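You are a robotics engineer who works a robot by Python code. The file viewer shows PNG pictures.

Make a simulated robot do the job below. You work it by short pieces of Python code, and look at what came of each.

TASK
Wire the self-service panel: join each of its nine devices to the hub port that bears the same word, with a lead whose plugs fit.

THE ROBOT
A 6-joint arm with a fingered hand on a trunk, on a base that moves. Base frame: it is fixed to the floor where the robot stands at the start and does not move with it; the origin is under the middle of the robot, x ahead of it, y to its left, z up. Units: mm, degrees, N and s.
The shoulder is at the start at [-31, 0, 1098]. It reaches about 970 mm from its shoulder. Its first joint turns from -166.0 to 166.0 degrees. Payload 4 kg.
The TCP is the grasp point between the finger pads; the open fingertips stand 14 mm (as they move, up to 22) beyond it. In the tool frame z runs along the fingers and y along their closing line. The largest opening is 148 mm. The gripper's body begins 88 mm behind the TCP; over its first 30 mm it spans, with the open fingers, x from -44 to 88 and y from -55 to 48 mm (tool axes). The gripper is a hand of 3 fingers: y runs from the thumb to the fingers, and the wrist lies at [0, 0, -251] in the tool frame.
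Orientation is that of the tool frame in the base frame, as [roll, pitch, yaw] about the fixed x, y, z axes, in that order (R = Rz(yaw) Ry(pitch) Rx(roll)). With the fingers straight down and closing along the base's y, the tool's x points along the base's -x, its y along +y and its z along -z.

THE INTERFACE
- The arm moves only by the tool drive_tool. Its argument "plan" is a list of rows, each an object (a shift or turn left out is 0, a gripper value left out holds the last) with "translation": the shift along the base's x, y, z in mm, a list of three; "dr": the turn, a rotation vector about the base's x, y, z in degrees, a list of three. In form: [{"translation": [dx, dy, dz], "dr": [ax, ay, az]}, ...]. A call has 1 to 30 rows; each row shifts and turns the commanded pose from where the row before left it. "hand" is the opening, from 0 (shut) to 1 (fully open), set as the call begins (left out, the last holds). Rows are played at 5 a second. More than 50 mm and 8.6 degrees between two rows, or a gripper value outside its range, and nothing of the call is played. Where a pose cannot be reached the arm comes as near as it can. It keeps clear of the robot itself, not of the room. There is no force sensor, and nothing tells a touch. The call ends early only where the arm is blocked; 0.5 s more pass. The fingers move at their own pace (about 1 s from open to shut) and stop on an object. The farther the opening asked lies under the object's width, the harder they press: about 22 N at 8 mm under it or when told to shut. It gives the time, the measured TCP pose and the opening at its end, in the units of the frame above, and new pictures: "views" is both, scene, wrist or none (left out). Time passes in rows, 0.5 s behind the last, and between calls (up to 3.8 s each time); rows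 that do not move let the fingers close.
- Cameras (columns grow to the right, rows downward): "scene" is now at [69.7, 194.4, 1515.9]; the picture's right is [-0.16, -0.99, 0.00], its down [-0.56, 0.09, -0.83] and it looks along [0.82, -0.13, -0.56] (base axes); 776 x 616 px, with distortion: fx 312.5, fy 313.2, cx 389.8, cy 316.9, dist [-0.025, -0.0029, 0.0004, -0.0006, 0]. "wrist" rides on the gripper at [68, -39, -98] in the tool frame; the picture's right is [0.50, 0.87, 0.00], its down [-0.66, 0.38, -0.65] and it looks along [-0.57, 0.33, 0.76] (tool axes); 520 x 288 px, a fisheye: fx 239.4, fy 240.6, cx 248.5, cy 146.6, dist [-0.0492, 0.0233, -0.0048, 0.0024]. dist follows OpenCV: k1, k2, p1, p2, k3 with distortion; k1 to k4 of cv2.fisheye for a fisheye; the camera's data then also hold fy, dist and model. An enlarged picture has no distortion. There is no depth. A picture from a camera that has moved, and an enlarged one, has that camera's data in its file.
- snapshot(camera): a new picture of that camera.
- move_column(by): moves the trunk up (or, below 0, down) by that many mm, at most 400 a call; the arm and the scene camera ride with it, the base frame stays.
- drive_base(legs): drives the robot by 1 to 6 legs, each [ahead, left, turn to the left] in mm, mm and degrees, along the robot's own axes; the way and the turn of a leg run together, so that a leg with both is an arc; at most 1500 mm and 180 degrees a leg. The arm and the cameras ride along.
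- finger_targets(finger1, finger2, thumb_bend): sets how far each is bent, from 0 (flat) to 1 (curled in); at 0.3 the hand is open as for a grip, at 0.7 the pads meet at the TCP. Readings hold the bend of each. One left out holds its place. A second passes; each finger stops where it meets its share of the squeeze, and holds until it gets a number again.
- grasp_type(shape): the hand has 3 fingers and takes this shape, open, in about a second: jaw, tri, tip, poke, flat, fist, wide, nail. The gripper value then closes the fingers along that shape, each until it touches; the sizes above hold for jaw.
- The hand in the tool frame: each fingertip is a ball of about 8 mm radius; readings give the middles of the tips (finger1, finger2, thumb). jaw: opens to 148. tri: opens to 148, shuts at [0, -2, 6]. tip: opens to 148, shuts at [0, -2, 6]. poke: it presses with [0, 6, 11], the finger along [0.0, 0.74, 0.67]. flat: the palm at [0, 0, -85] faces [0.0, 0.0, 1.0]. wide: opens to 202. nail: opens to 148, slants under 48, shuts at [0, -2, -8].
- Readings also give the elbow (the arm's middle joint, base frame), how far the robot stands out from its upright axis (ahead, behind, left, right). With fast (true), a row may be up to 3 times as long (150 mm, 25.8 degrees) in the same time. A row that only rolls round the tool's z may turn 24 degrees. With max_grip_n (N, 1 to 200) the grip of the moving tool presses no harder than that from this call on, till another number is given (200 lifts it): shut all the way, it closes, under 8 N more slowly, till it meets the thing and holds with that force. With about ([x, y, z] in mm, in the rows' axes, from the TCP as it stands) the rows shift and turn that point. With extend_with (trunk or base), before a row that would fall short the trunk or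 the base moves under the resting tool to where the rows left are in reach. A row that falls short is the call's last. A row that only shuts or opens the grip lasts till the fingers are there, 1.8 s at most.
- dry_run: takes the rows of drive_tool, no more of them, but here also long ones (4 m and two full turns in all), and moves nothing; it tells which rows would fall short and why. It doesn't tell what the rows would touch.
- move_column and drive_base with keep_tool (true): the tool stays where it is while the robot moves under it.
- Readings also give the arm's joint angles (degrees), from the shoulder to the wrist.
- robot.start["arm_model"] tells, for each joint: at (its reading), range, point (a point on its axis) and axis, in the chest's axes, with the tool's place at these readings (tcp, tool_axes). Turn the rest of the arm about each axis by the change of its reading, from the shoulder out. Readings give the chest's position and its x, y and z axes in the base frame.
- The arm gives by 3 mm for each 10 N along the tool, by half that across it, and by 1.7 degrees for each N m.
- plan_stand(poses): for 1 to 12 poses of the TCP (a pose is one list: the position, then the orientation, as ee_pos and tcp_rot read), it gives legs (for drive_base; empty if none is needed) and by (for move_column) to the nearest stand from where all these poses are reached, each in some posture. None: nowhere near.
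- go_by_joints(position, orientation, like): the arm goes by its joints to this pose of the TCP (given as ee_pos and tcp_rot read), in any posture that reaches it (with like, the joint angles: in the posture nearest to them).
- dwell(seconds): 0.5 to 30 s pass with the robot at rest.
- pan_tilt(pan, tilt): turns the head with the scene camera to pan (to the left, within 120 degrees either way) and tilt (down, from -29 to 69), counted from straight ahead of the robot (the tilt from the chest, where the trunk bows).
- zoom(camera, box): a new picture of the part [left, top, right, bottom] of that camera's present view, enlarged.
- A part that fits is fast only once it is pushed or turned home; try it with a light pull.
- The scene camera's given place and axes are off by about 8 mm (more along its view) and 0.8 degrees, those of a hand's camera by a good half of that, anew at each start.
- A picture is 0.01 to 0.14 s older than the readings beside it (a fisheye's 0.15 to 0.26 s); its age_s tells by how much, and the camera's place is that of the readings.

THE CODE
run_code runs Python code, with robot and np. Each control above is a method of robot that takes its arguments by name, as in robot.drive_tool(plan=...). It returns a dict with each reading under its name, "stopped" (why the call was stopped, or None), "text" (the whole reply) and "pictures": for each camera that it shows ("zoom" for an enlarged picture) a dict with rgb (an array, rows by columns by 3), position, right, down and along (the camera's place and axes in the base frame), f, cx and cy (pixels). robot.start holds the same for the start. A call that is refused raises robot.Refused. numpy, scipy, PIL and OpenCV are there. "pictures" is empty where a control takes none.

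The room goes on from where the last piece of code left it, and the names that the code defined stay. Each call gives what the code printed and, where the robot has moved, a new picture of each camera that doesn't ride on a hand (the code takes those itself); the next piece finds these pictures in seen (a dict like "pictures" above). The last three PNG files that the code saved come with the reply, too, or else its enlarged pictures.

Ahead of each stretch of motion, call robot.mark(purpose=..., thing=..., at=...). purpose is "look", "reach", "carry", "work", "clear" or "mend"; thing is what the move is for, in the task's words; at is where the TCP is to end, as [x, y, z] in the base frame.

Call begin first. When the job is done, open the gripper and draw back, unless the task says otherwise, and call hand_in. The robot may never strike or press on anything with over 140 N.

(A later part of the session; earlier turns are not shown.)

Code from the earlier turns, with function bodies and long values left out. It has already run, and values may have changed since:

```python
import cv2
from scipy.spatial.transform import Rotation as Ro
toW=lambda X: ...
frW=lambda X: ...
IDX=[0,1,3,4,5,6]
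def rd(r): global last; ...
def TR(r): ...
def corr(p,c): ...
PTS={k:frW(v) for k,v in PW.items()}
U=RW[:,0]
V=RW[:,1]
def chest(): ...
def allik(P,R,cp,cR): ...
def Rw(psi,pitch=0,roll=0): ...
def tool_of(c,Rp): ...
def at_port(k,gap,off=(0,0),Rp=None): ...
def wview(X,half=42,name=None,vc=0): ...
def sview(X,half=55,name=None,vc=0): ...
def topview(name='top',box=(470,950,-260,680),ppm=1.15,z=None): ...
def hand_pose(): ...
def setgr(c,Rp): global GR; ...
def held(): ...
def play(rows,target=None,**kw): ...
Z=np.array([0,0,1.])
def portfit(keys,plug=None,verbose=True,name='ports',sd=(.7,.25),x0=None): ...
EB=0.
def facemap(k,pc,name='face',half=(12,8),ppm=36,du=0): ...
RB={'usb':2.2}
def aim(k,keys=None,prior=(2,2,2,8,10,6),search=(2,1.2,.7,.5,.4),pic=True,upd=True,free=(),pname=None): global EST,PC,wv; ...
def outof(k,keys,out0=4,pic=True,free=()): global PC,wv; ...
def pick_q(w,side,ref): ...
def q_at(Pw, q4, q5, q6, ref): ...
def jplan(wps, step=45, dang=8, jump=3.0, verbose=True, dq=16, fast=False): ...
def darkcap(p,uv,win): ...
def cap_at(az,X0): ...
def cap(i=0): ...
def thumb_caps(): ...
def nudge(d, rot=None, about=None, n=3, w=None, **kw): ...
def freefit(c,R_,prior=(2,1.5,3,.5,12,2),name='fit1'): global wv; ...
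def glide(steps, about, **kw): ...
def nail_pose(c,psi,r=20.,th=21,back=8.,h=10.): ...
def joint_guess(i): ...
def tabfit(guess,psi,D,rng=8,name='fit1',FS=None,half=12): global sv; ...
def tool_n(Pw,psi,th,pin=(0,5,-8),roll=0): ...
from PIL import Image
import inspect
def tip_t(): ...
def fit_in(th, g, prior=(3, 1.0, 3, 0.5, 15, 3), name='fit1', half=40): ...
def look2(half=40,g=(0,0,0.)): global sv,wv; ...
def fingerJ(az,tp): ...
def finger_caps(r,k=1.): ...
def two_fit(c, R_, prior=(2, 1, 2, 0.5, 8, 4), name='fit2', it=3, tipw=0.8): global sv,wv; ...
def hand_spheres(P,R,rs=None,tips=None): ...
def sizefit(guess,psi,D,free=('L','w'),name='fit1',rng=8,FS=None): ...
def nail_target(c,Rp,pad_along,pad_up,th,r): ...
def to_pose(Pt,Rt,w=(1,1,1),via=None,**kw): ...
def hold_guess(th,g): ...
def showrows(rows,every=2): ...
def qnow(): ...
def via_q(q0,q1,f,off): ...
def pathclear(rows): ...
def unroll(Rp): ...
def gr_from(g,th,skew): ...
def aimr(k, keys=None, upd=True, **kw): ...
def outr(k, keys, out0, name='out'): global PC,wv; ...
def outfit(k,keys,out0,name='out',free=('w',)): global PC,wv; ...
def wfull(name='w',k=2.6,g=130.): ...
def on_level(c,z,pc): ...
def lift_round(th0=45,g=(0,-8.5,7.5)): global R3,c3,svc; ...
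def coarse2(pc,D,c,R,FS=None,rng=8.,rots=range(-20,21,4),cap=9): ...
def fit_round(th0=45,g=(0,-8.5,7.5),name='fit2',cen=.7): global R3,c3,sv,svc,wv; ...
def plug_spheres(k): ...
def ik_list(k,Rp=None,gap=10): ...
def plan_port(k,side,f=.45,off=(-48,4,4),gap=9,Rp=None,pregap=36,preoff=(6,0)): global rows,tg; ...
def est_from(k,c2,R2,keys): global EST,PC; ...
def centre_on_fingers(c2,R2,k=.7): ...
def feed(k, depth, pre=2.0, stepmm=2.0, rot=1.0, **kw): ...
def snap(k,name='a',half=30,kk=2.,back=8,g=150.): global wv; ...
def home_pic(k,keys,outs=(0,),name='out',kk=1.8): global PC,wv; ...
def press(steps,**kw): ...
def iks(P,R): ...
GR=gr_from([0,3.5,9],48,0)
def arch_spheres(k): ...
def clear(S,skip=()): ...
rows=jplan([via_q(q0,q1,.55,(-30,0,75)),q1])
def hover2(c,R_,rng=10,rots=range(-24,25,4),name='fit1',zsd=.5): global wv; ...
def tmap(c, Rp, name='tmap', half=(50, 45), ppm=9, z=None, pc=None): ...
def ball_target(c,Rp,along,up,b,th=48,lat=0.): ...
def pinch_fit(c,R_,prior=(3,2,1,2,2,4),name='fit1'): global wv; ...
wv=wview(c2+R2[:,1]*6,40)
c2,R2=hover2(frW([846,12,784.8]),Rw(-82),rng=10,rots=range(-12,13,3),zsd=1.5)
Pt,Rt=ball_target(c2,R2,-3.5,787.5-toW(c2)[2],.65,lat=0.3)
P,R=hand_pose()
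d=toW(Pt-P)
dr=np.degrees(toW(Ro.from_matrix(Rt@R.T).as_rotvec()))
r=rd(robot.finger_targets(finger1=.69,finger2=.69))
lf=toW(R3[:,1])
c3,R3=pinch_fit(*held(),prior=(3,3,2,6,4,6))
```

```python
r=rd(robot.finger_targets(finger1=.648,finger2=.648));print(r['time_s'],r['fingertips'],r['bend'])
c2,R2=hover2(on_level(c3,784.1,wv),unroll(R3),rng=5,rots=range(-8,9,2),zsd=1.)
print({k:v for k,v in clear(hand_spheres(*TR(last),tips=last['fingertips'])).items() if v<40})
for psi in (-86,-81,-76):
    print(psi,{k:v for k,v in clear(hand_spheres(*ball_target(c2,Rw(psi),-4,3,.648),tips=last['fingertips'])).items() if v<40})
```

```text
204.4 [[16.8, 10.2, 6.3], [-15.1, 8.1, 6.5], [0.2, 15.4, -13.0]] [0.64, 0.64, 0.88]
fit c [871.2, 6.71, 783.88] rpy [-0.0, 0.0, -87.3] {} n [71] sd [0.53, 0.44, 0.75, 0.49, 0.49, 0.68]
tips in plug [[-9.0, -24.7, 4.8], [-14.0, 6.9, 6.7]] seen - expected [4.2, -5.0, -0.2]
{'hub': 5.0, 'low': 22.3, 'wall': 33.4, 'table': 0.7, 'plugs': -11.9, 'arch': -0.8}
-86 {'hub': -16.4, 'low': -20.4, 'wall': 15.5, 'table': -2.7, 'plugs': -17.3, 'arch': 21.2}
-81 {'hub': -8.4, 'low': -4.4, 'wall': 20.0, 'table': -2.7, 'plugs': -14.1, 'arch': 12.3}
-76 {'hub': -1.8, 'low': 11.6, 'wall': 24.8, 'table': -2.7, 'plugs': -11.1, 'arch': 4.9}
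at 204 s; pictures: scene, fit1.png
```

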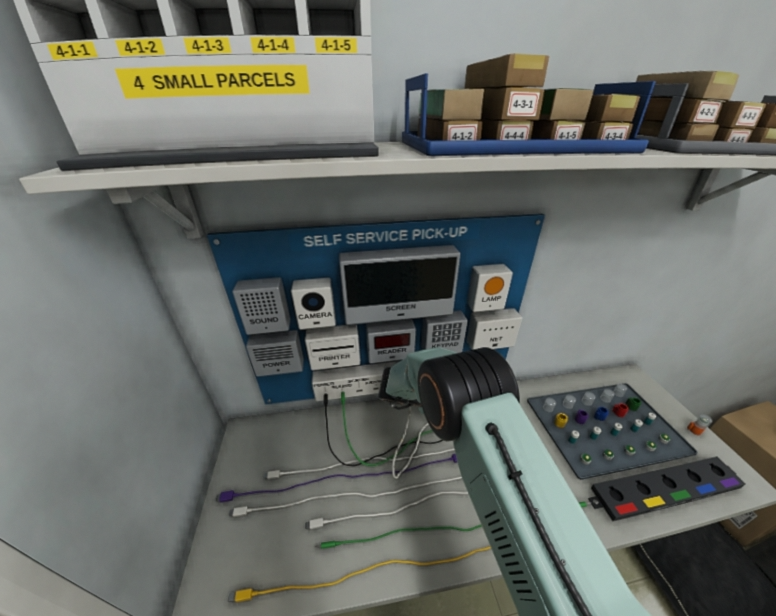

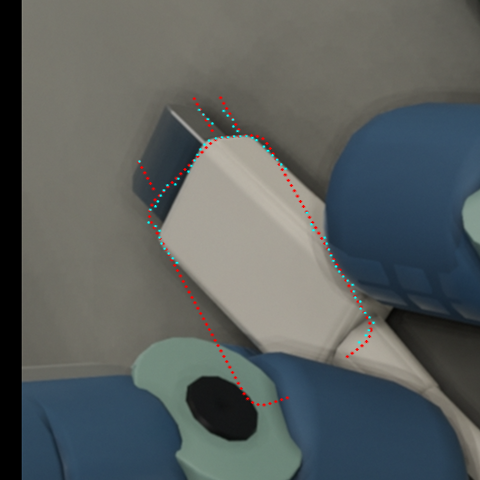

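```python
c2,R2=hover2(on_level(c2,784.1,wv),Rw(-72),rng=6,rots=range(-15,16,3),zsd=1.)
tmap(c2,R2)
for psi in (-76,-70,-65,-60):
    print(psi,{k:v for k,v in clear(hand_spheres(*ball_target(c2,Rw(psi),-4,3,.648),tips=last['fingertips'])).items() if v<40})
sv=sview(frW([840,130,890]),45);Image.fromarray(cv2.resize(sv['rgb'],None,fx=1.6,fy=1.6,interpolation=cv2.INTER_CUBIC)).save('a.png')
```

```text
fit c [868.23, 7.13, 783.8] rpy [-0.1, -0.0, -69.1] {} n [67] sd [0.31, 0.24, 0.44, 0.47, 0.46, 0.56]
tips in plug [[-14.8, -18.0, 4.9], [-9.7, 13.5, 6.8]] seen - expected [-2.8, 0.4, -0.3]
-76 {'hub': 0.7, 'low': 14.5, 'wall': 27.8, 'table': -2.7, 'plugs': -10.7, 'arch': 3.1}
-70 {'hub': 9.6, 'low': 33.3, 'wall': 33.8, 'table': -2.7, 'plugs': -5.8, 'arch': -1.6}
-65 {'hub': 16.9, 'wall': 39.1, 'table': -2.7, 'plugs': -0.0, 'arch': -1.6}
-60 {'hub': 17.3, 'table': -2.7, 'plugs': 6.7, 'arch': 2.1}
at 204 s; pictures: fit1.png, tmap.png, a.png
```

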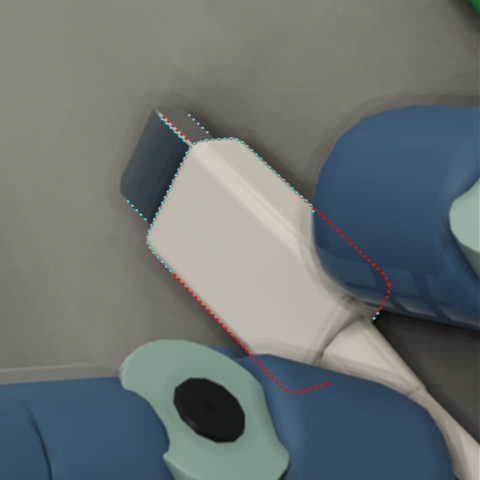

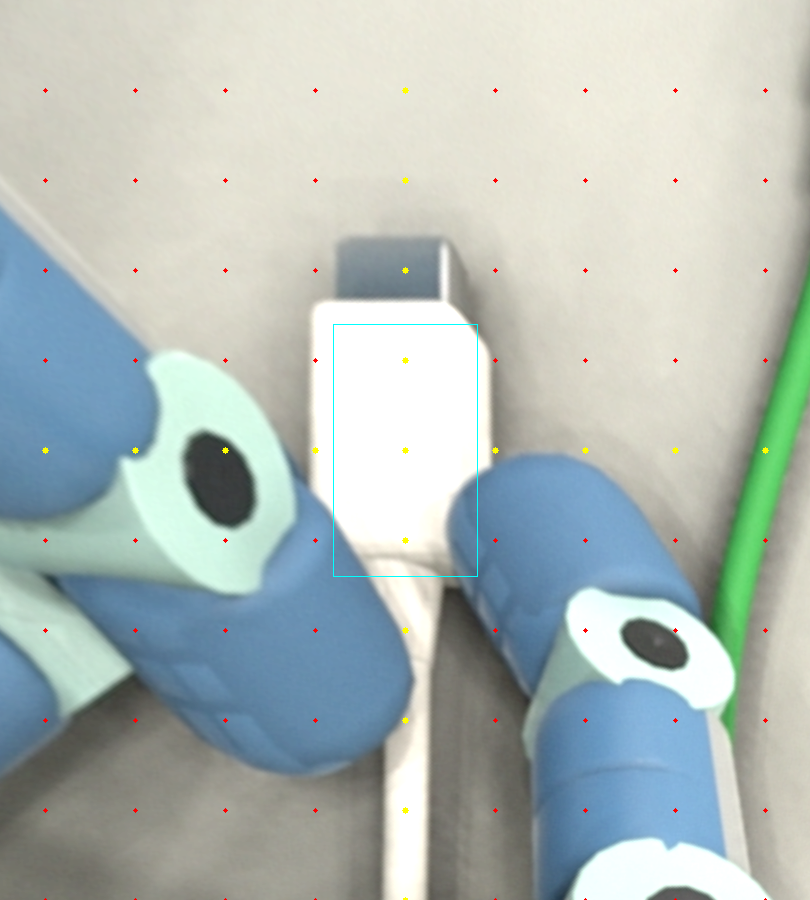

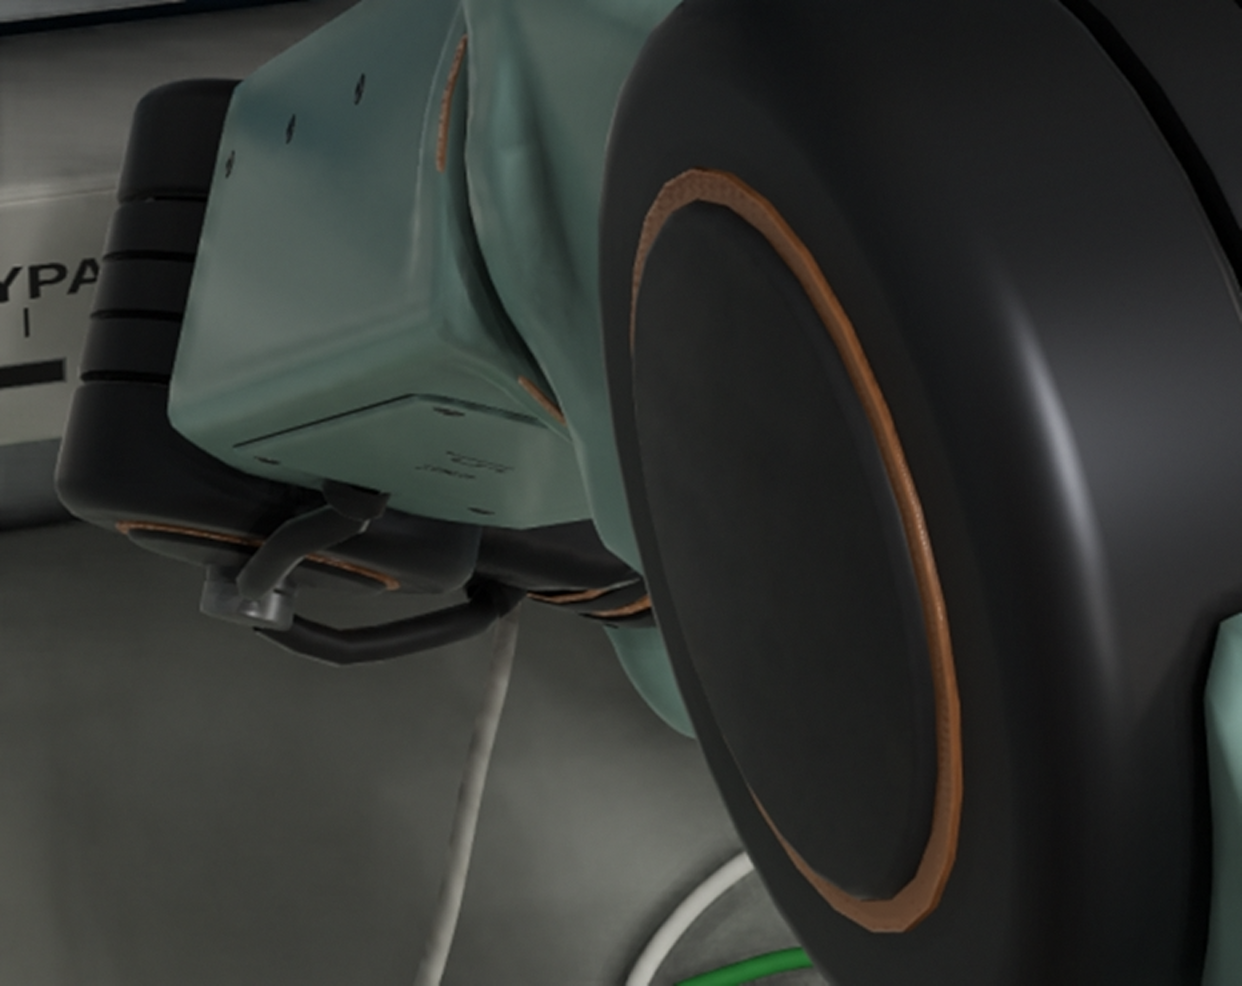

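```python
Pt,Rt=ball_target(c2,Rw(-68),-4.5,787.3-toW(c2)[2],.646,lat=-0.3)
P,R=hand_pose();ab=np.array([0,9.2,6]);d=toW(Pt+Rt@ab-P-R@ab);dr=np.degrees(toW(Ro.from_matrix(Rt@R.T).as_rotvec()))
glide([((d[0]*.4,d[1]*.4,3.5),dr*.5,1),((d[0]*.6,d[1]*.6,0),dr*.5,1),((0,0,d[2]-3.5),(0,0,0),2)],ab);print(last['fingertips'])
c3,R3=pinch_fit(c2,R2,prior=(3,2,.5,2,2,4),name='fit2')
```

```text
t 205.7 got [5.2, -6.5, -2.4] asked [4.1, -7.0, -2.5] None [0.64, 0.64, 0.87]
[[16.0, 8.4, 6.1], [-16.8, 9.4, 6.3], [0.3, 15.8, -17.4]]
fit c [869.65, 7.69, 783.65] rpy [-0.6, 0.6, -69.3] {} n [54] sd [0.28, 0.13, 0.4, 1.07, 1.25, 0.75]
tips in plug [[-3.7, -16.8, 4.3], [-4.5, 16.0, 3.5]] th_eff 48.6 skew 0.4
at 206 s; pictures: scene, fit2.png
```

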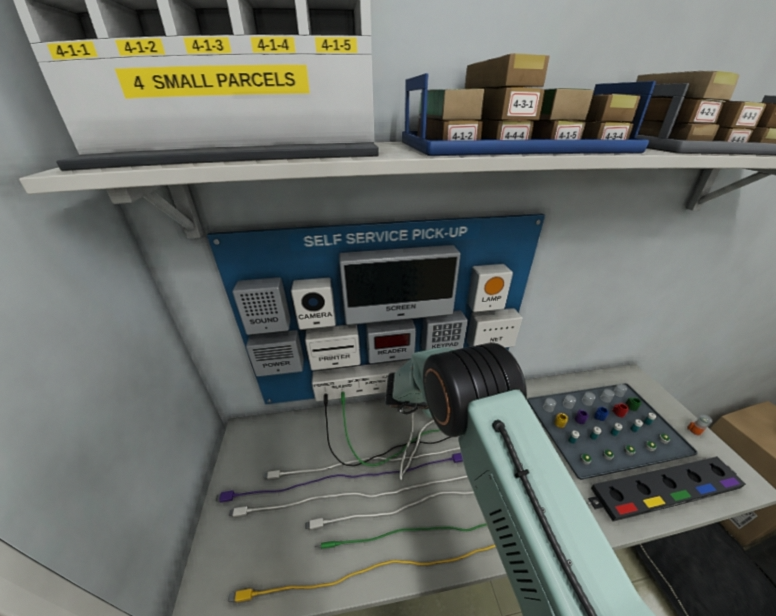

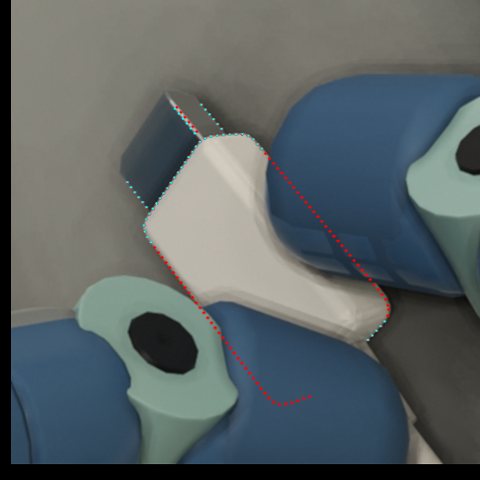

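```python
r=rd(robot.finger_targets(finger1=.677,finger2=.677));print(r['time_s'],r['fingertips'],r['bend'],toW(r['ee_pos']))
c3,R3=pinch_fit(c3,R3,prior=(3,2,1,6,4,4))
```

```text
206.9 [[10.8, 8.7, 7.7], [-15.8, 8.1, 7.3], [-0.5, 17.1, -19.3]] [0.66, 0.64, 0.87] [867.6  10.  799.2]
fit c [870.77, 4.74, 784.26] rpy [-1.7, -0.9, -68.2] {} n [50] sd [0.56, 0.37, 0.78, 1.93, 1.65, 1.06]
tips in plug [[-5.9, -12.7, 3.3], [-5.5, 13.8, 4.6]] th_eff 47.1 skew -0.6
at 207 s; pictures: scene, fit1.png
```

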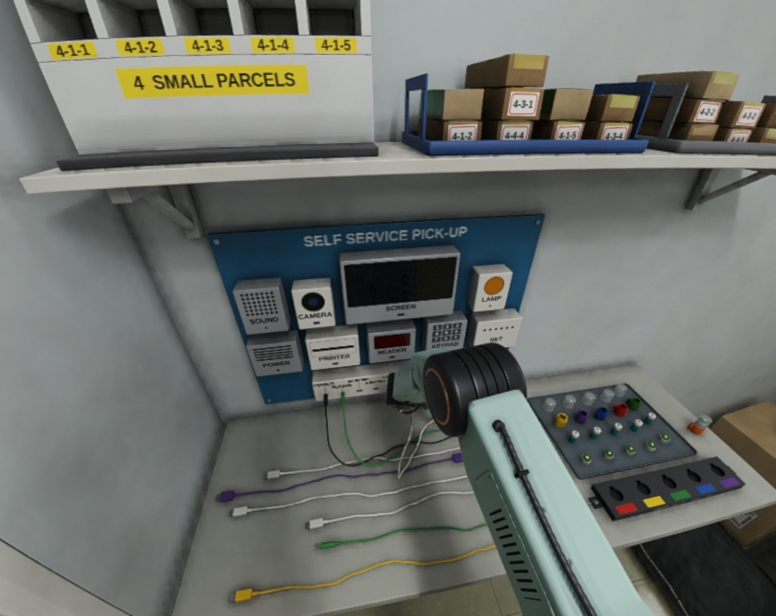

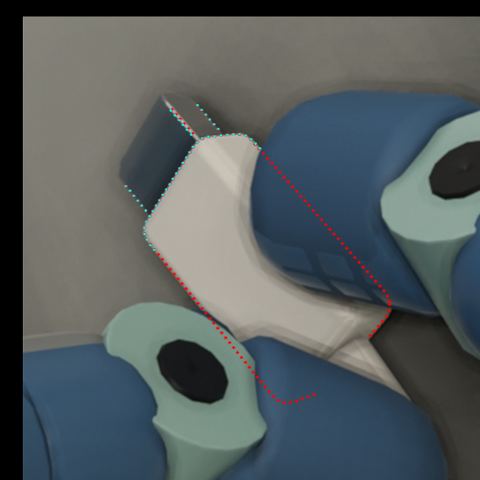

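```python
setgr(c3,R3);robot.mark(purpose='carry',thing='white lead, plug for the PRINTER device',at=(PTS['dPRINTER']-U*35).tolist())
press([[0,0,2.5],[-4,0,6],[-14,0,9],[-14,0,6]])
c3,R3=pinch_fit(*held(),prior=(3,3,3,8,8,6));setgr(c3,R3);RS=(14,17,-14)
tg=at_port('dPRINTER',9);pre=at_port('dPRINTER',45,off=(-6,-4))
w1=tool_of(frW([765,45,835]),Rw(-62));w2=tool_of(frW([705,170,880]),Rw(-45));w3=tool_of(frW([745,280,960]),Rw(-20))
print(iks(*w1),iks(*w2),iks(*w3),iks(*pre))
rows=jplan([(*w1,-1),(*w2,-1),(*w3,-1),(*pre,-1),(*tg,-1)]);showrows(rows);print(pathclear(rows))
```

```text
t 208.2 asked [-32.0, 0.0, 23.5] got [-31.9, 0.4, 22.1] None [[8.4, 8.5, 6.6], [-18.0, 10.7, 8.0], [0.5, 15.8, -18.7]]
fit c [839.89, 8.62, 804.58] rpy [-14.9, 0.4, -68.0] {} n [44] sd [1.22, 0.71, 1.68, 1.82, 1.44, 1.09]
tips in plug [[-3.8, -13.6, 2.7], [-4.1, 12.6, 6.9]] th_eff 48.4 skew -0.2
[[-11, 37, 118, -104, 46, -2]] [[-27, 27, 131, -108, 48, 0]] [[-31, 17, 127, -114, 35, -19], [-31, 17, 127, 66, -35, 161]] [[-23, 19, 114, -135, 15, -20], [-23, 19, 114, 45, -15, 160]]
Traceback (most recent call last):
  File "code256", line 7, in <module>
    rows=jplan([(*w1,-1),(*w2,-1),(*w3,-1),(*pre,-1),(*tg,-1)]);showrows(rows);print(pathclear(rows))
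  File "code159", line 12, in jplan
    for w in wps: Qs.append(w if isinstance(w,np.ndarray) else pick_q(w,w[2] if len(w)>2 else np.sign(Qs[-1][5]),Qs[-1]))
                                                               ~~~~~~^^^^^^^^^^^^^^^^^^^^^^^^^^^^^^^^^^^^^^^^^^^^^^^^^^^
  File "code159", line 2, in pick_q
    cp,cR=chest();s=[x for x in allik(w[0],w[1],cp,cR) if x[5]*side>0];assert s,'no ik'
                                                                              ^
AssertionError: no ik
at 208 s; pictures: scene, fit1.png
```

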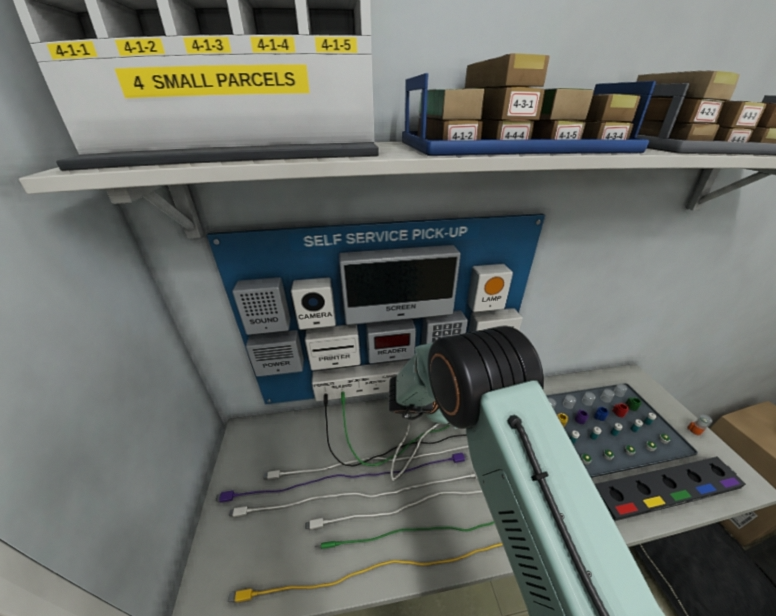

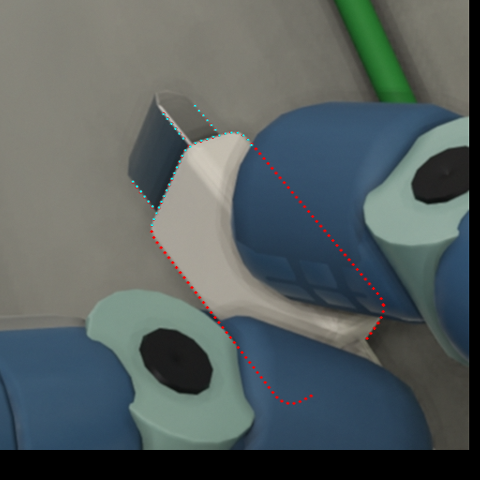

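```python
print(ik_list('dPRINTER',gap=9),ik_list('dPRINTER',gap=-4))
P,R=at_port('dPRINTER',0);cp,cR=chest()
for dz in (-60,-30,30,60):
    print('dz',dz,[np.round(s)[IDX].astype(int).tolist() for s in allik(P,R,cp+Z*dz,cR)])
for dv in (-80,-40):
    print('dv',dv,[np.round(s)[IDX].astype(int).tolist() for s in allik(P,R,cp+V*dv,cR)])
for du in (-80,-40,40):
    print('du',du,[np.round(s)[IDX].astype(int).tolist() for s in allik(P,R,cp+U*du,cR)])
```

```text
[[-22, 23, 106, -125, 12, -31], [-22, 23, 106, 55, -12, 149]] [[-21, 24, 103, -122, 11, -35], [-21, 24, 103, 58, -11, 145]]
dz -60 [[-22, 18, 102, -80, 10, -77], [-22, 18, 102, 100, -10, 103]]
dz -30 [[-22, 21, 103, -103, 10, -54], [-22, 21, 103, 77, -10, 126]]
dz 30 [[-21, 27, 105, -137, 14, -19], [-21, 27, 105, 43, -14, 161]]
dz 60 [[-21, 30, 105, -146, 16, -10], [-21, 30, 105, 34, -17, 170]]
dv -80 [[-30, 29, 96, -97, 17, -55], [-30, 29, 96, 83, -17, 125]]
dv -40 [[-26, 26, 101, -108, 14, -46], [-26, 26, 101, 72, -14, 134]]
du -80 [[-18, 33, 86, -73, 7, -86], [-18, 33, 87, 107, -7, 94]]
du -40 [[-20, 28, 96, -106, 8, -52], [-20, 28, 96, 74, -8, 128]]
du 40 [[-23, 20, 112, -131, 15, -24], [-23, 20, 112, 49, -15, 156]]
at 208 s; pictures: none, as the robot has not moved
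```

```python
r=rd(robot.dwell(seconds=1.5));print(r['time_s'],r['fingertips'],r['bend'])
c3,R3=pinch_fit(*held(),prior=(3,3,3,8,8,6));G1=GR;setgr(c3,R3);print((GR[0]-G1[0]).round(2),np.degrees(Ro.from_matrix(G1[1].T@GR[1]).as_rotvec()).round(1))
```

```text
209.8 [[8.4, 8.5, 6.6], [-18.0, 10.7, 8.0], [-0.2, 16.9, -19.3]] [0.68, 0.62, 0.87]
fit c [840.06, 8.52, 804.25] rpy [-15.5, 0.1, -68.2] {} n [45] sd [1.19, 0.69, 1.65, 1.79, 1.38, 1.05]
tips in plug [[-3.9, -13.9, 2.8], [-4.3, 12.3, 7.2]] th_eff 48.1 skew 0.0
[-0.2  0.1  0.3] [-0.5 -0.2 -0.3]
at 210 s; pictures: scene, fit1.png
```

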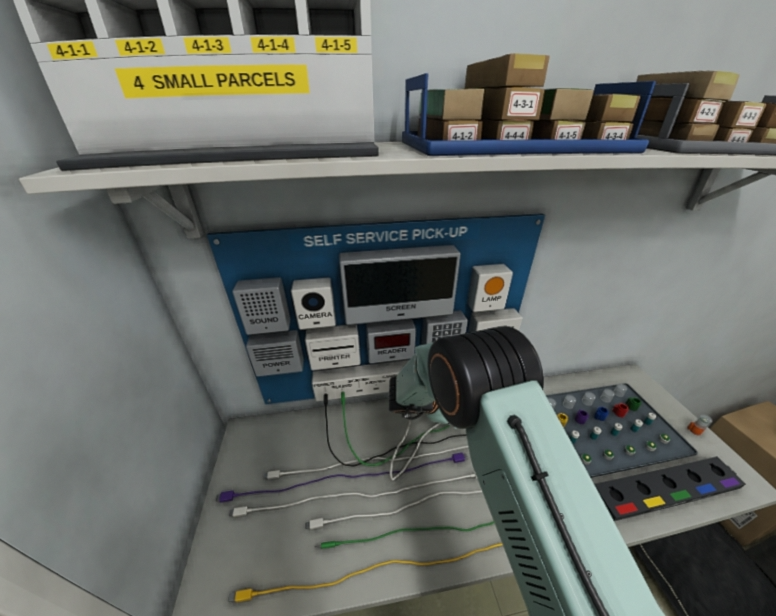

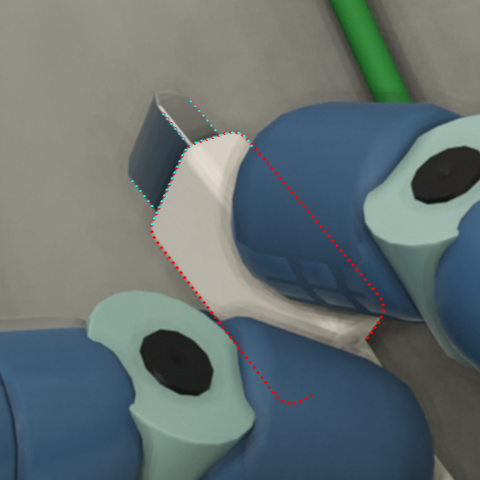

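```python
def via_p(q0,q1,f,Pw):
    q=q0*(1-f)+q1*f;return q_at(np.array(Pw,float),q[4],q[5],q[6],q)
tg=at_port('dPRINTER',9);pre=at_port('dPRINTER',42,off=(-6,-4));q0=qnow();q1=pick_q(pre,-1,q0)
rows=jplan([via_p(q0,q1,.2,(765,55,858)),via_p(q0,q1,.45,(712,175,905)),via_p(q0,q1,.75,(745,285,962)),q1,(*tg,-1)],step=40);showrows(rows);print(pathclear(rows))
```

```text
rows 14 max 39 7.2 clear {'hub': 32.2, 'low': 24.7, 'table': 23.4, 'plugs': 19.4, 'arch': 15.1} q [[-8, 50, 88, 106, -50, 136], [-12, 36, 112, 94, -43, 141], [-23, 22, 128, 78, -34, 147], [-26, 17, 125, 59, -23, 155], [-22, 20, 113, 43, -14, 162], [-21, 23, 106, 52, -11, 152]]
path [[836, 10, 822], [787, 31, 843], [739, 85, 870], [708, 150, 893], [726, 217, 927], [744, 283, 961], [803, 314, 996], [854, 323, 1009]]
dry: every row is in reach
[([831, -9, 811], [-17, 0, -66]), ([781, 40, 840], [-19, 3, -53]), ([737, 103, 859], [-18, 6, -40]), ([737, 178, 890], [-13, 7, -27]), ([760, 250, 926], [-6, 6, -15]), ([794, 313, 961], [-2, 3, -3]), ([863, 329, 995], [0, 0, 0]), ([879, 331, 994], [0, 0, 0])]
{'hub': 37.5, 'low': 24.7, 'up': 43.2, 'wall': 73.2, 'shelf': 224.2, 'table': 25.1, 'lwall': 297.0, 'tray': 206.4, 'plugs': 22.1, 'arch': 17.9}
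at 210 s; pictures: scene
```

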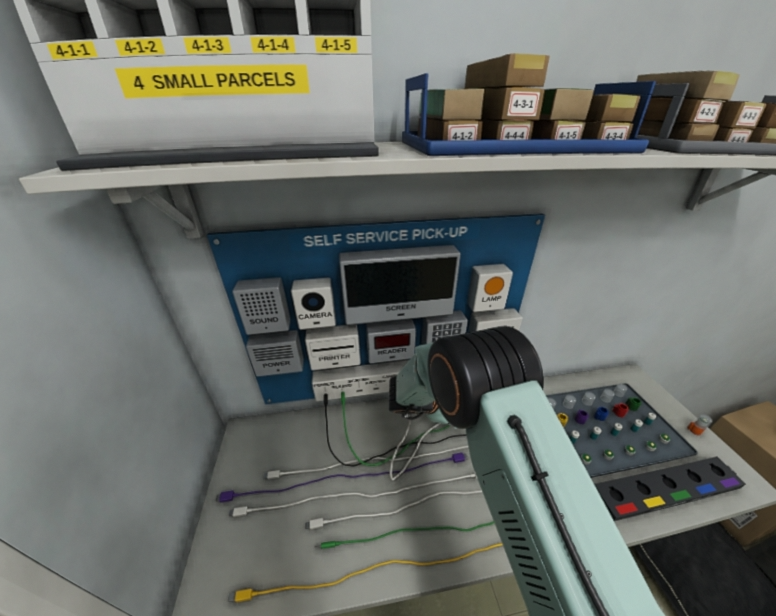

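```python
r=play(rows,tg);print(r['fingertips'])
c3,R3=pinch_fit(*held(),prior=(3,3,3,8,12,6),name=None);setgr(c3,R3)
aim('dPRINTER',pname='ports');wfull()
```

```text
t 212.9 at [ 854.2  324.4 1008.5] err [-0.1  1.5 -0.6] [0.02, 0.09, -0.21] q [-22.  23. 106.  54. -12. 150.] bend [0.68, 0.62, 0.84]
[[8.6, 8.0, 6.0], [-18.3, 12.2, 8.2], [-0.3, 15.7, -18.8]]
fit c [857.15, 332.52, 993.28] rpy [-1.8, -1.5, 2.2] {} n [43] sd [1.17, 1.26, 1.33, 1.66, 1.51, 1.4]
tips in plug [[-4.3, -14.0, 3.2], [-4.2, 13.1, 6.7]] th_eff 47.3 skew -2.7
ports [('dPRINTER', 44)] corr [0.48, -0.68, -0.23, 0.24, 0.16, 0.0] bias -0.14 rms 0.34
tips in plug [[-4.3, -14.0, 3.1], [-4.2, 13.1, 6.6]] change [-0.0, -0.0, 0.1] [-0.2, -0.1, -0.1]
tip - port [-8.04, 2.1, -1.99] rpy [-2.3, -1.6, 2.0]
at 213 s; pictures: scene, ports.png, aim.png, w.png
```

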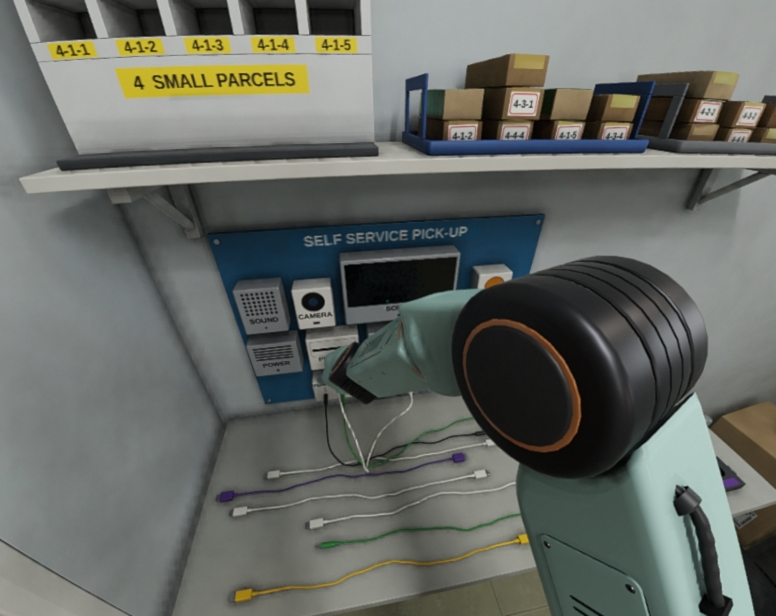

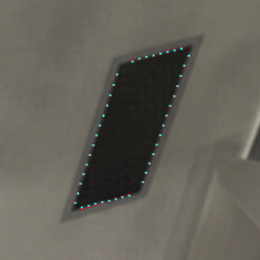

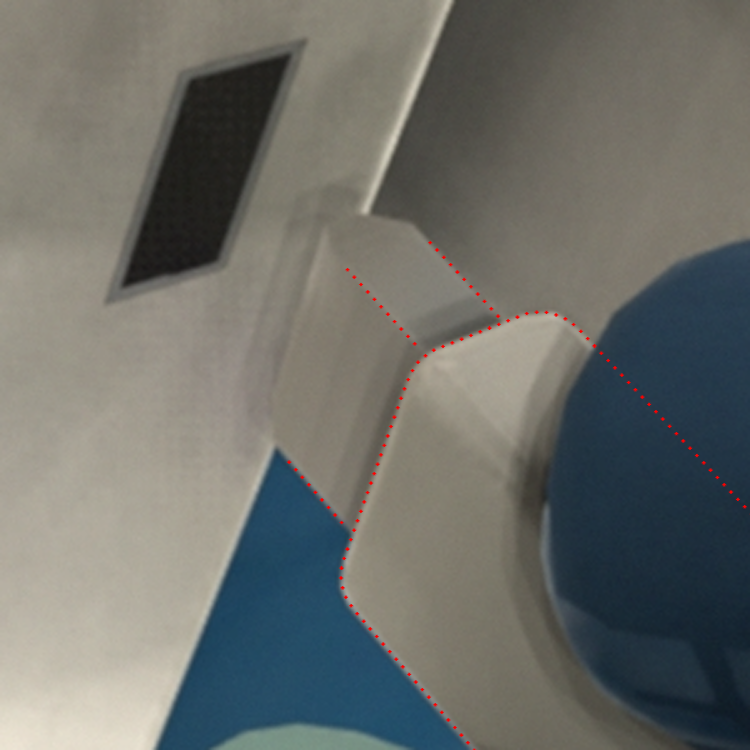

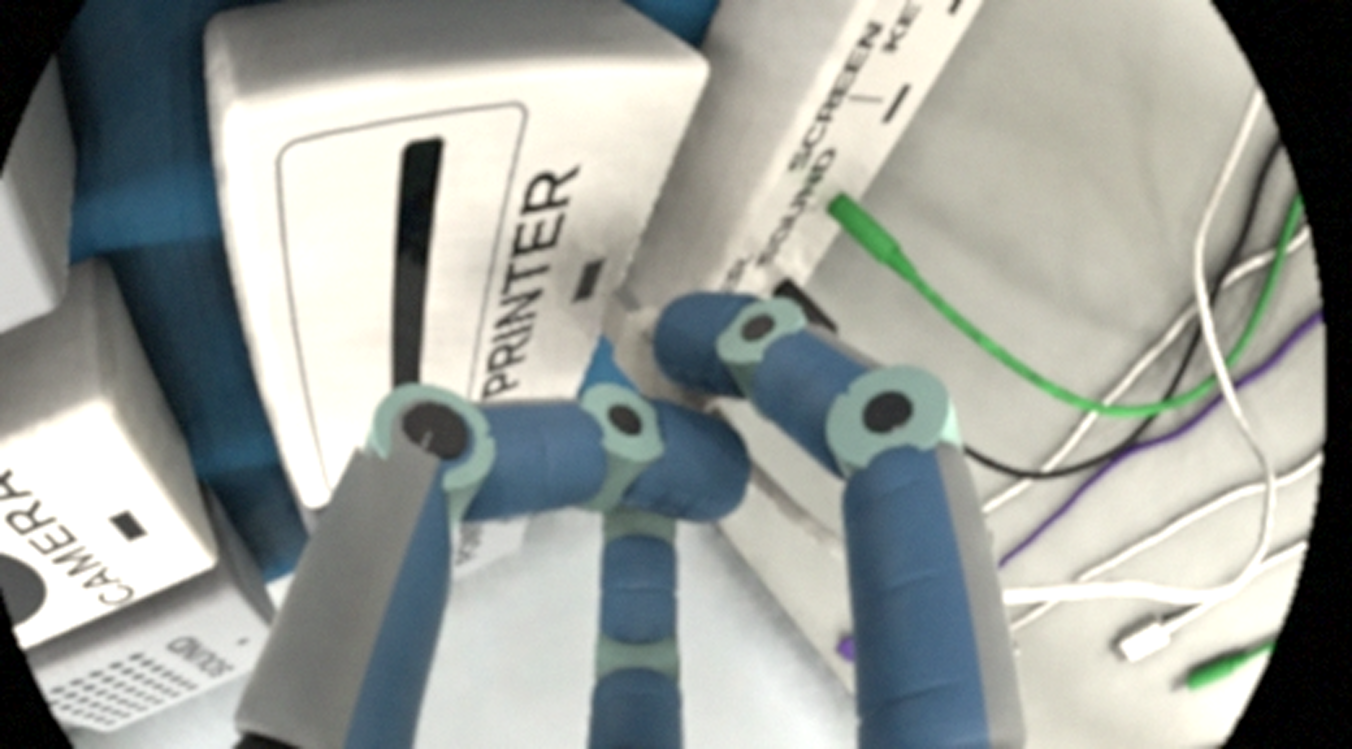

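```python
RB['usb']=1.4;est_from('dPRINTER',*held(),['dPRINTER'])
robot.mark(purpose='work',thing='white lead, plug into the PRINTER device',at=(TR(last)[0]+U*16).tolist())
feed('dPRINTER',-1.8,pre=1.8)
aim('dPRINTER')
```

```text
ports [('dPRINTER', 44)] corr [0.5, -0.68, -0.22, 0.24, 0.15, 0.01] bias -0.12 rms 0.31
tip - port [-8.39, 1.56, -1.52] rpy [-2.3, -1.6, 2.0]
t 214.0 asked [6.7, -1.3, 1.8] [2.2, 1.6, -2.0] got [6.4, -2.6, 2.2] None [[8.6, 8.0, 6.0], [-18.3, 12.2, 8.2], [-0.3, 16.8, -18.9]]
ports [('dPRINTER', 8)] corr [1.57, -1.23, -0.04, 0.43, 0.5, 0.13] bias -0.01 rms 0.54
tips in plug [[-4.1, -14.0, 3.0], [-4.1, 13.0, 6.9]] change [-0.0, 0.1, -0.1] [-0.7, -0.4, -0.1]
tip - port [-2.61, -2.33, -1.56] rpy [-1.3, -0.2, -0.1]
at 214 s; pictures: scene, aim.png
```

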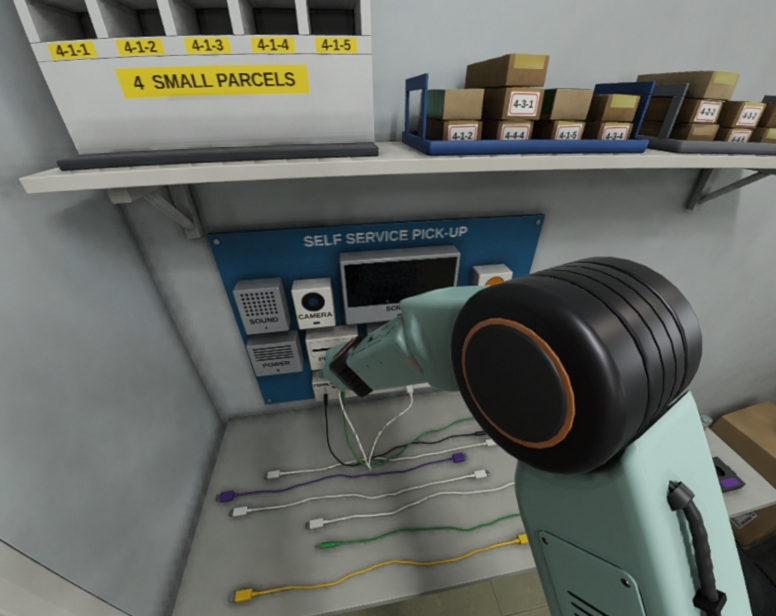

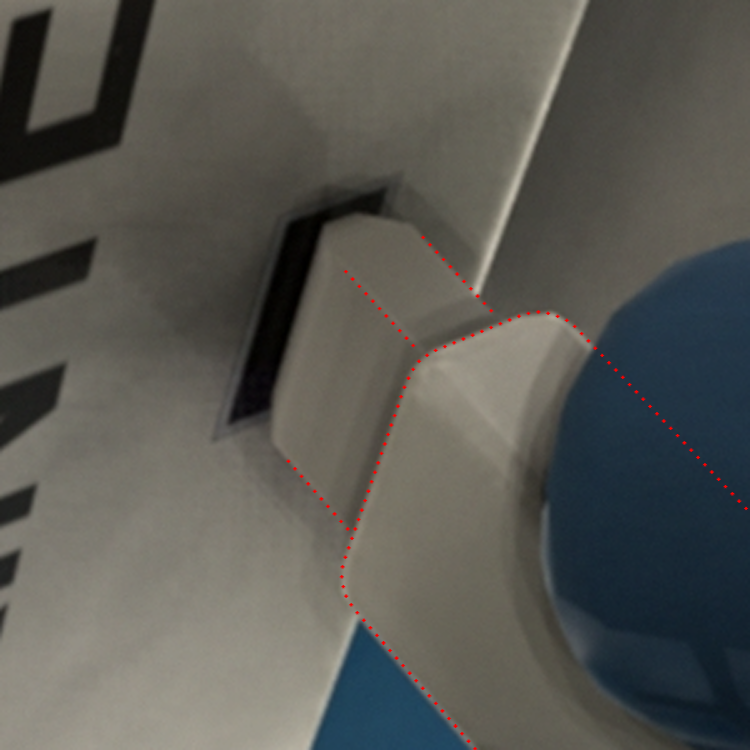

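```python
src=inspect.getsource(portfit)
src=src.replace("sc+=np.clip(np.log((o_+8)/(i_+8)),-.3,1.2).sum()","sc+=(np.clip(np.log((o_+8)/(i_+8)),-.3,1.2)*visf(it,proj(pc,it[2]))).sum()")
src=src.replace("    if x0 is None:\n        best","""    masks={}
    def visf(it,uv):
        if it[5] is None: return 1.
        if it[0] not in masks:
            m=np.ones(it[4].shape,np.uint8)
            for h in it[5]: cv2.fillConvexPoly(m,h.astype(np.int32),0)
            masks[it[0]]=cv2.erode(m,np.ones((5,5),np.uint8))
        m=masks[it[0]];return m[np.clip(uv[:,1].astype(int),0,m.shape[0]-1),np.clip(uv[:,0].astype(int),0,m.shape[1]-1)]
    if x0 is None:
        best""")
src=src.replace("(g.max(1)>.6)","(g.max(1)>.4)")
exec(src)
SRC={'portfit':src}
est_from('dPRINTER',*held(),['dPRINTER']);vc=portfit(['dPRINTER'],held(),name='ports')
wv=wview(PTS['dPRINTER']-U*4,26);PC=corr(wv,vc);facemap('dPRINTER',PC,half=(12,9),ppm=44);print(EB)
```

```text
ports [('dPRINTER', 25)] corr [0.26, -0.75, -0.16, 0.25, 0.05, 0.08] bias -0.09 rms 0.26
tip - port [-1.82, -1.17, 0.68] rpy [-0.9, -0.4, -0.1]
ports [('dPRINTER', 25)] corr [0.22, -0.77, -0.18, 0.24, 0.08, 0.02] bias -0.08 rms 0.27
0.0
at 214 s; pictures: ports.png, face.png
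```

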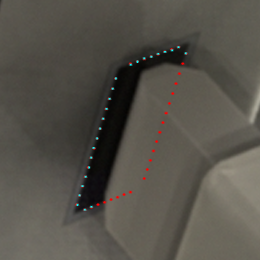

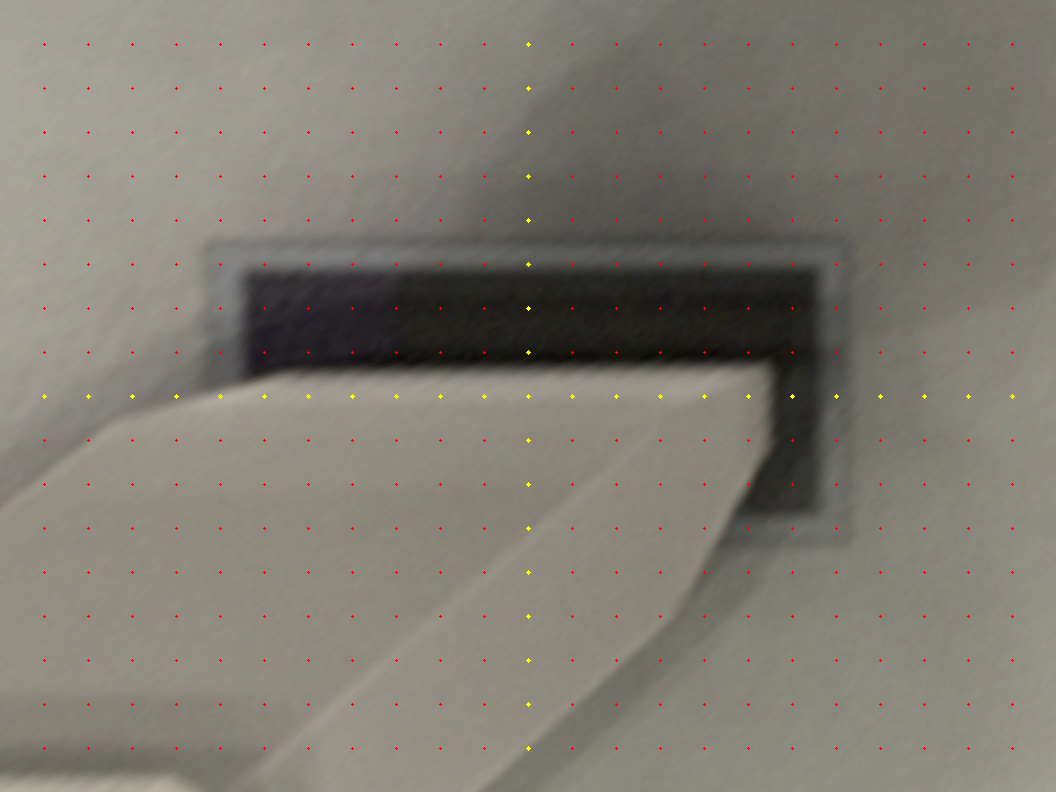

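```python
press([[0,1.35,-.8],[1.5,0,0],[2,0,0],[2,0,0],[1,0,0]])
snap('dPRINTER')
```

```text
t 215.6 asked [6.5, 1.4, -0.8] got [4.9, 1.2, -0.9] None [[9.1, 10.0, 5.7], [-16.9, 12.9, 7.8], [0.8, 16.2, -18.6]]
at 216 s; pictures: scene, a.png
```

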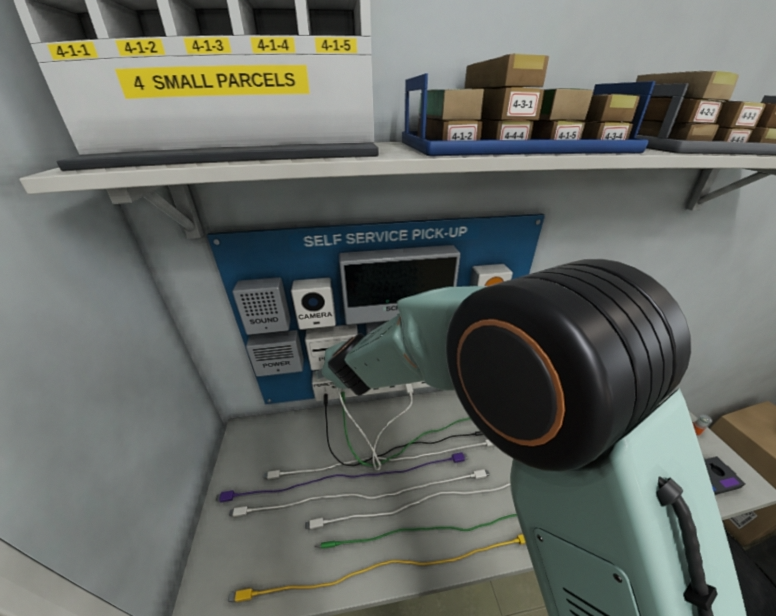

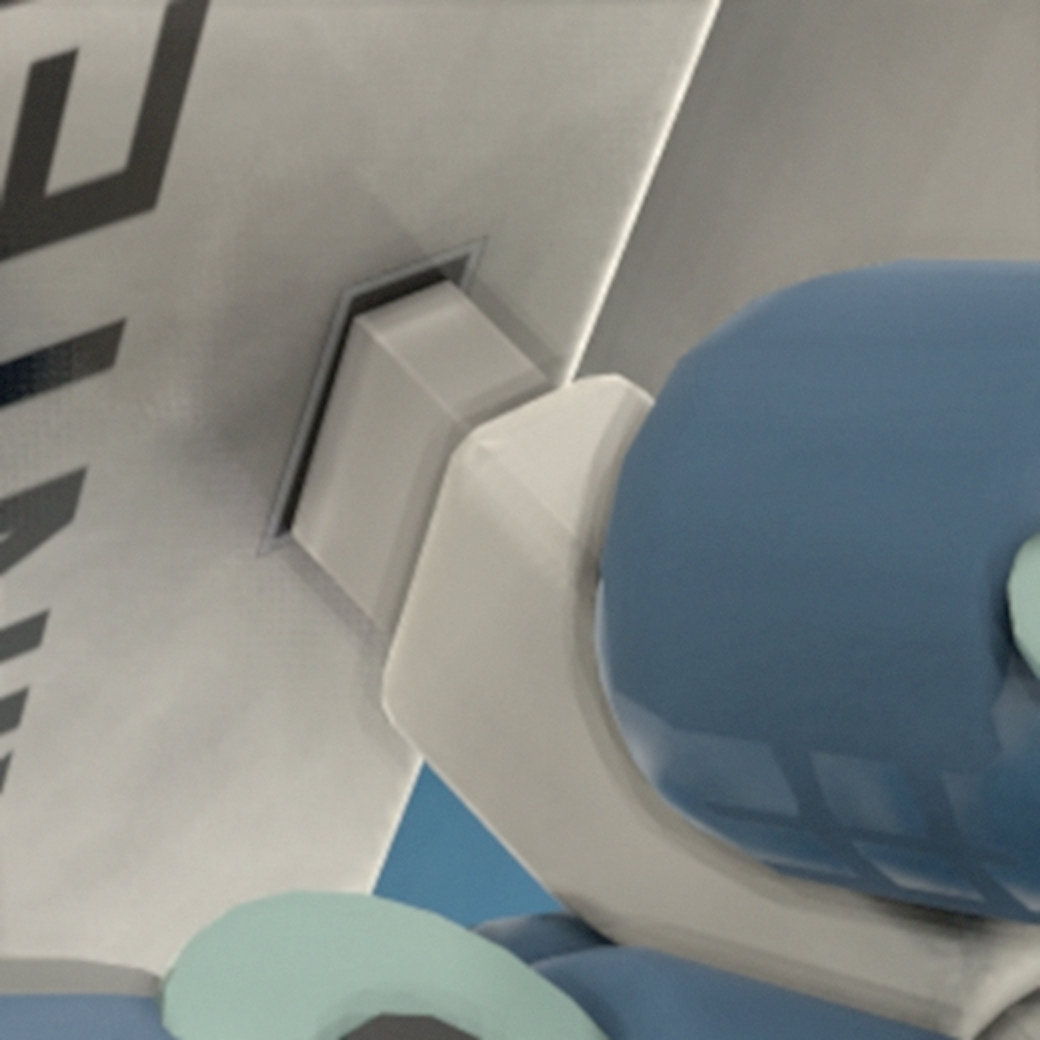

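```python
press([[2,-.5,0],[2.5,-.4,-.2],[2.5,-.4,-.3],[1.5,-.2,-.2]])
P,R=outof('dPRINTER',['dPRINTER'],3)
```

```text
t 218.5 asked [8.5, -1.5, -0.7] got [9.5, -1.6, -0.8] None [[16.4, 6.3, 7.0], [-8.3, 10.8, 4.8], [0.1, 15.6, -14.1]]
body front out [3.98, 0.01, 0.1] rpy [0.1, 0.2, 0.0] TCP [-13.0, -11.0, 14.5] tips [[-12.9, -24.0, 0.7], [-16.4, 0.3, 6.3]]
at 219 s; pictures: scene, out.png
```

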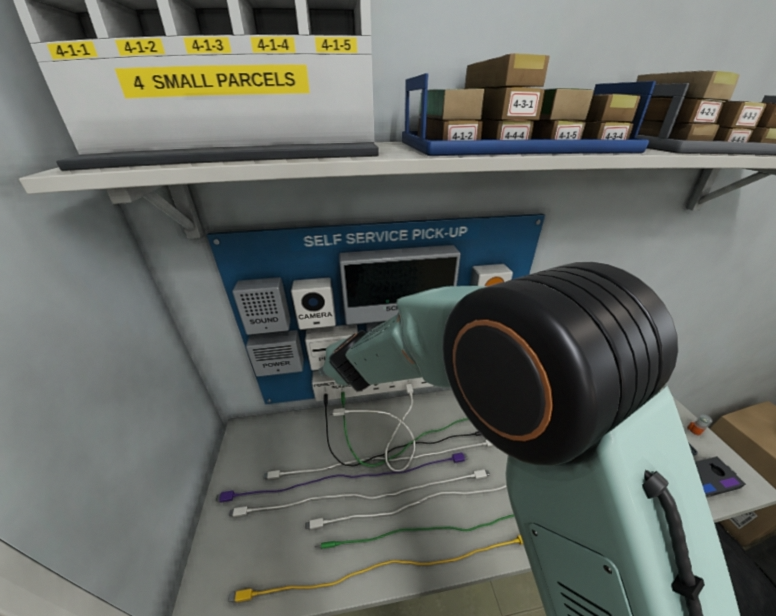

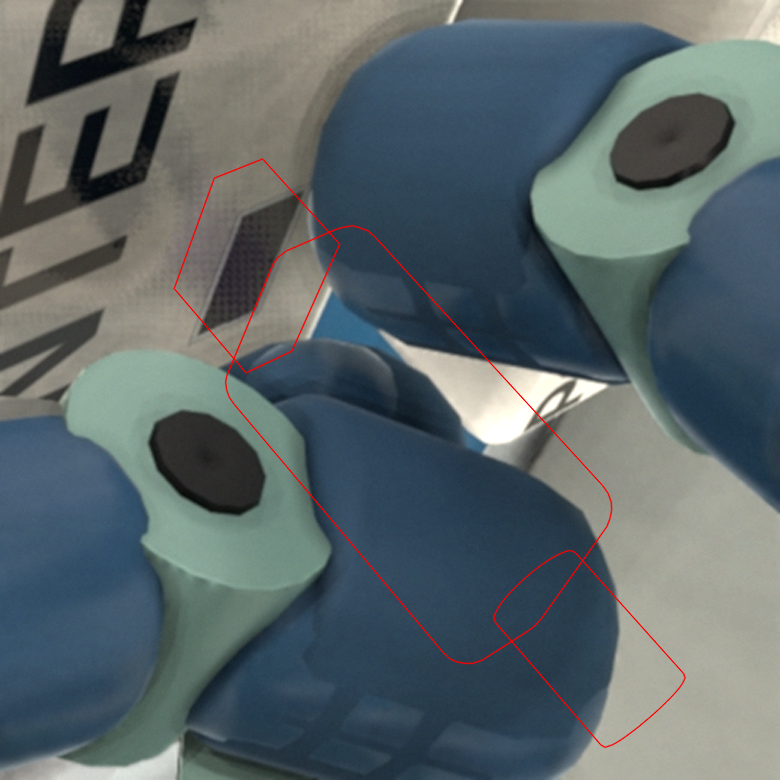

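```python
q=robot.zoom(camera='scene',box=[300,370,450,490])['pictures']['zoom'];Image.fromarray(cv2.resize(q['rgb'],None,fx=1.7,fy=1.7,interpolation=cv2.INTER_CUBIC)).save('a.png')
wfull();topview();print(last['bend'])
```

```text
[0.64, 0.68, 0.87]
at 219 s; pictures: a.png, w.png, top.png
```

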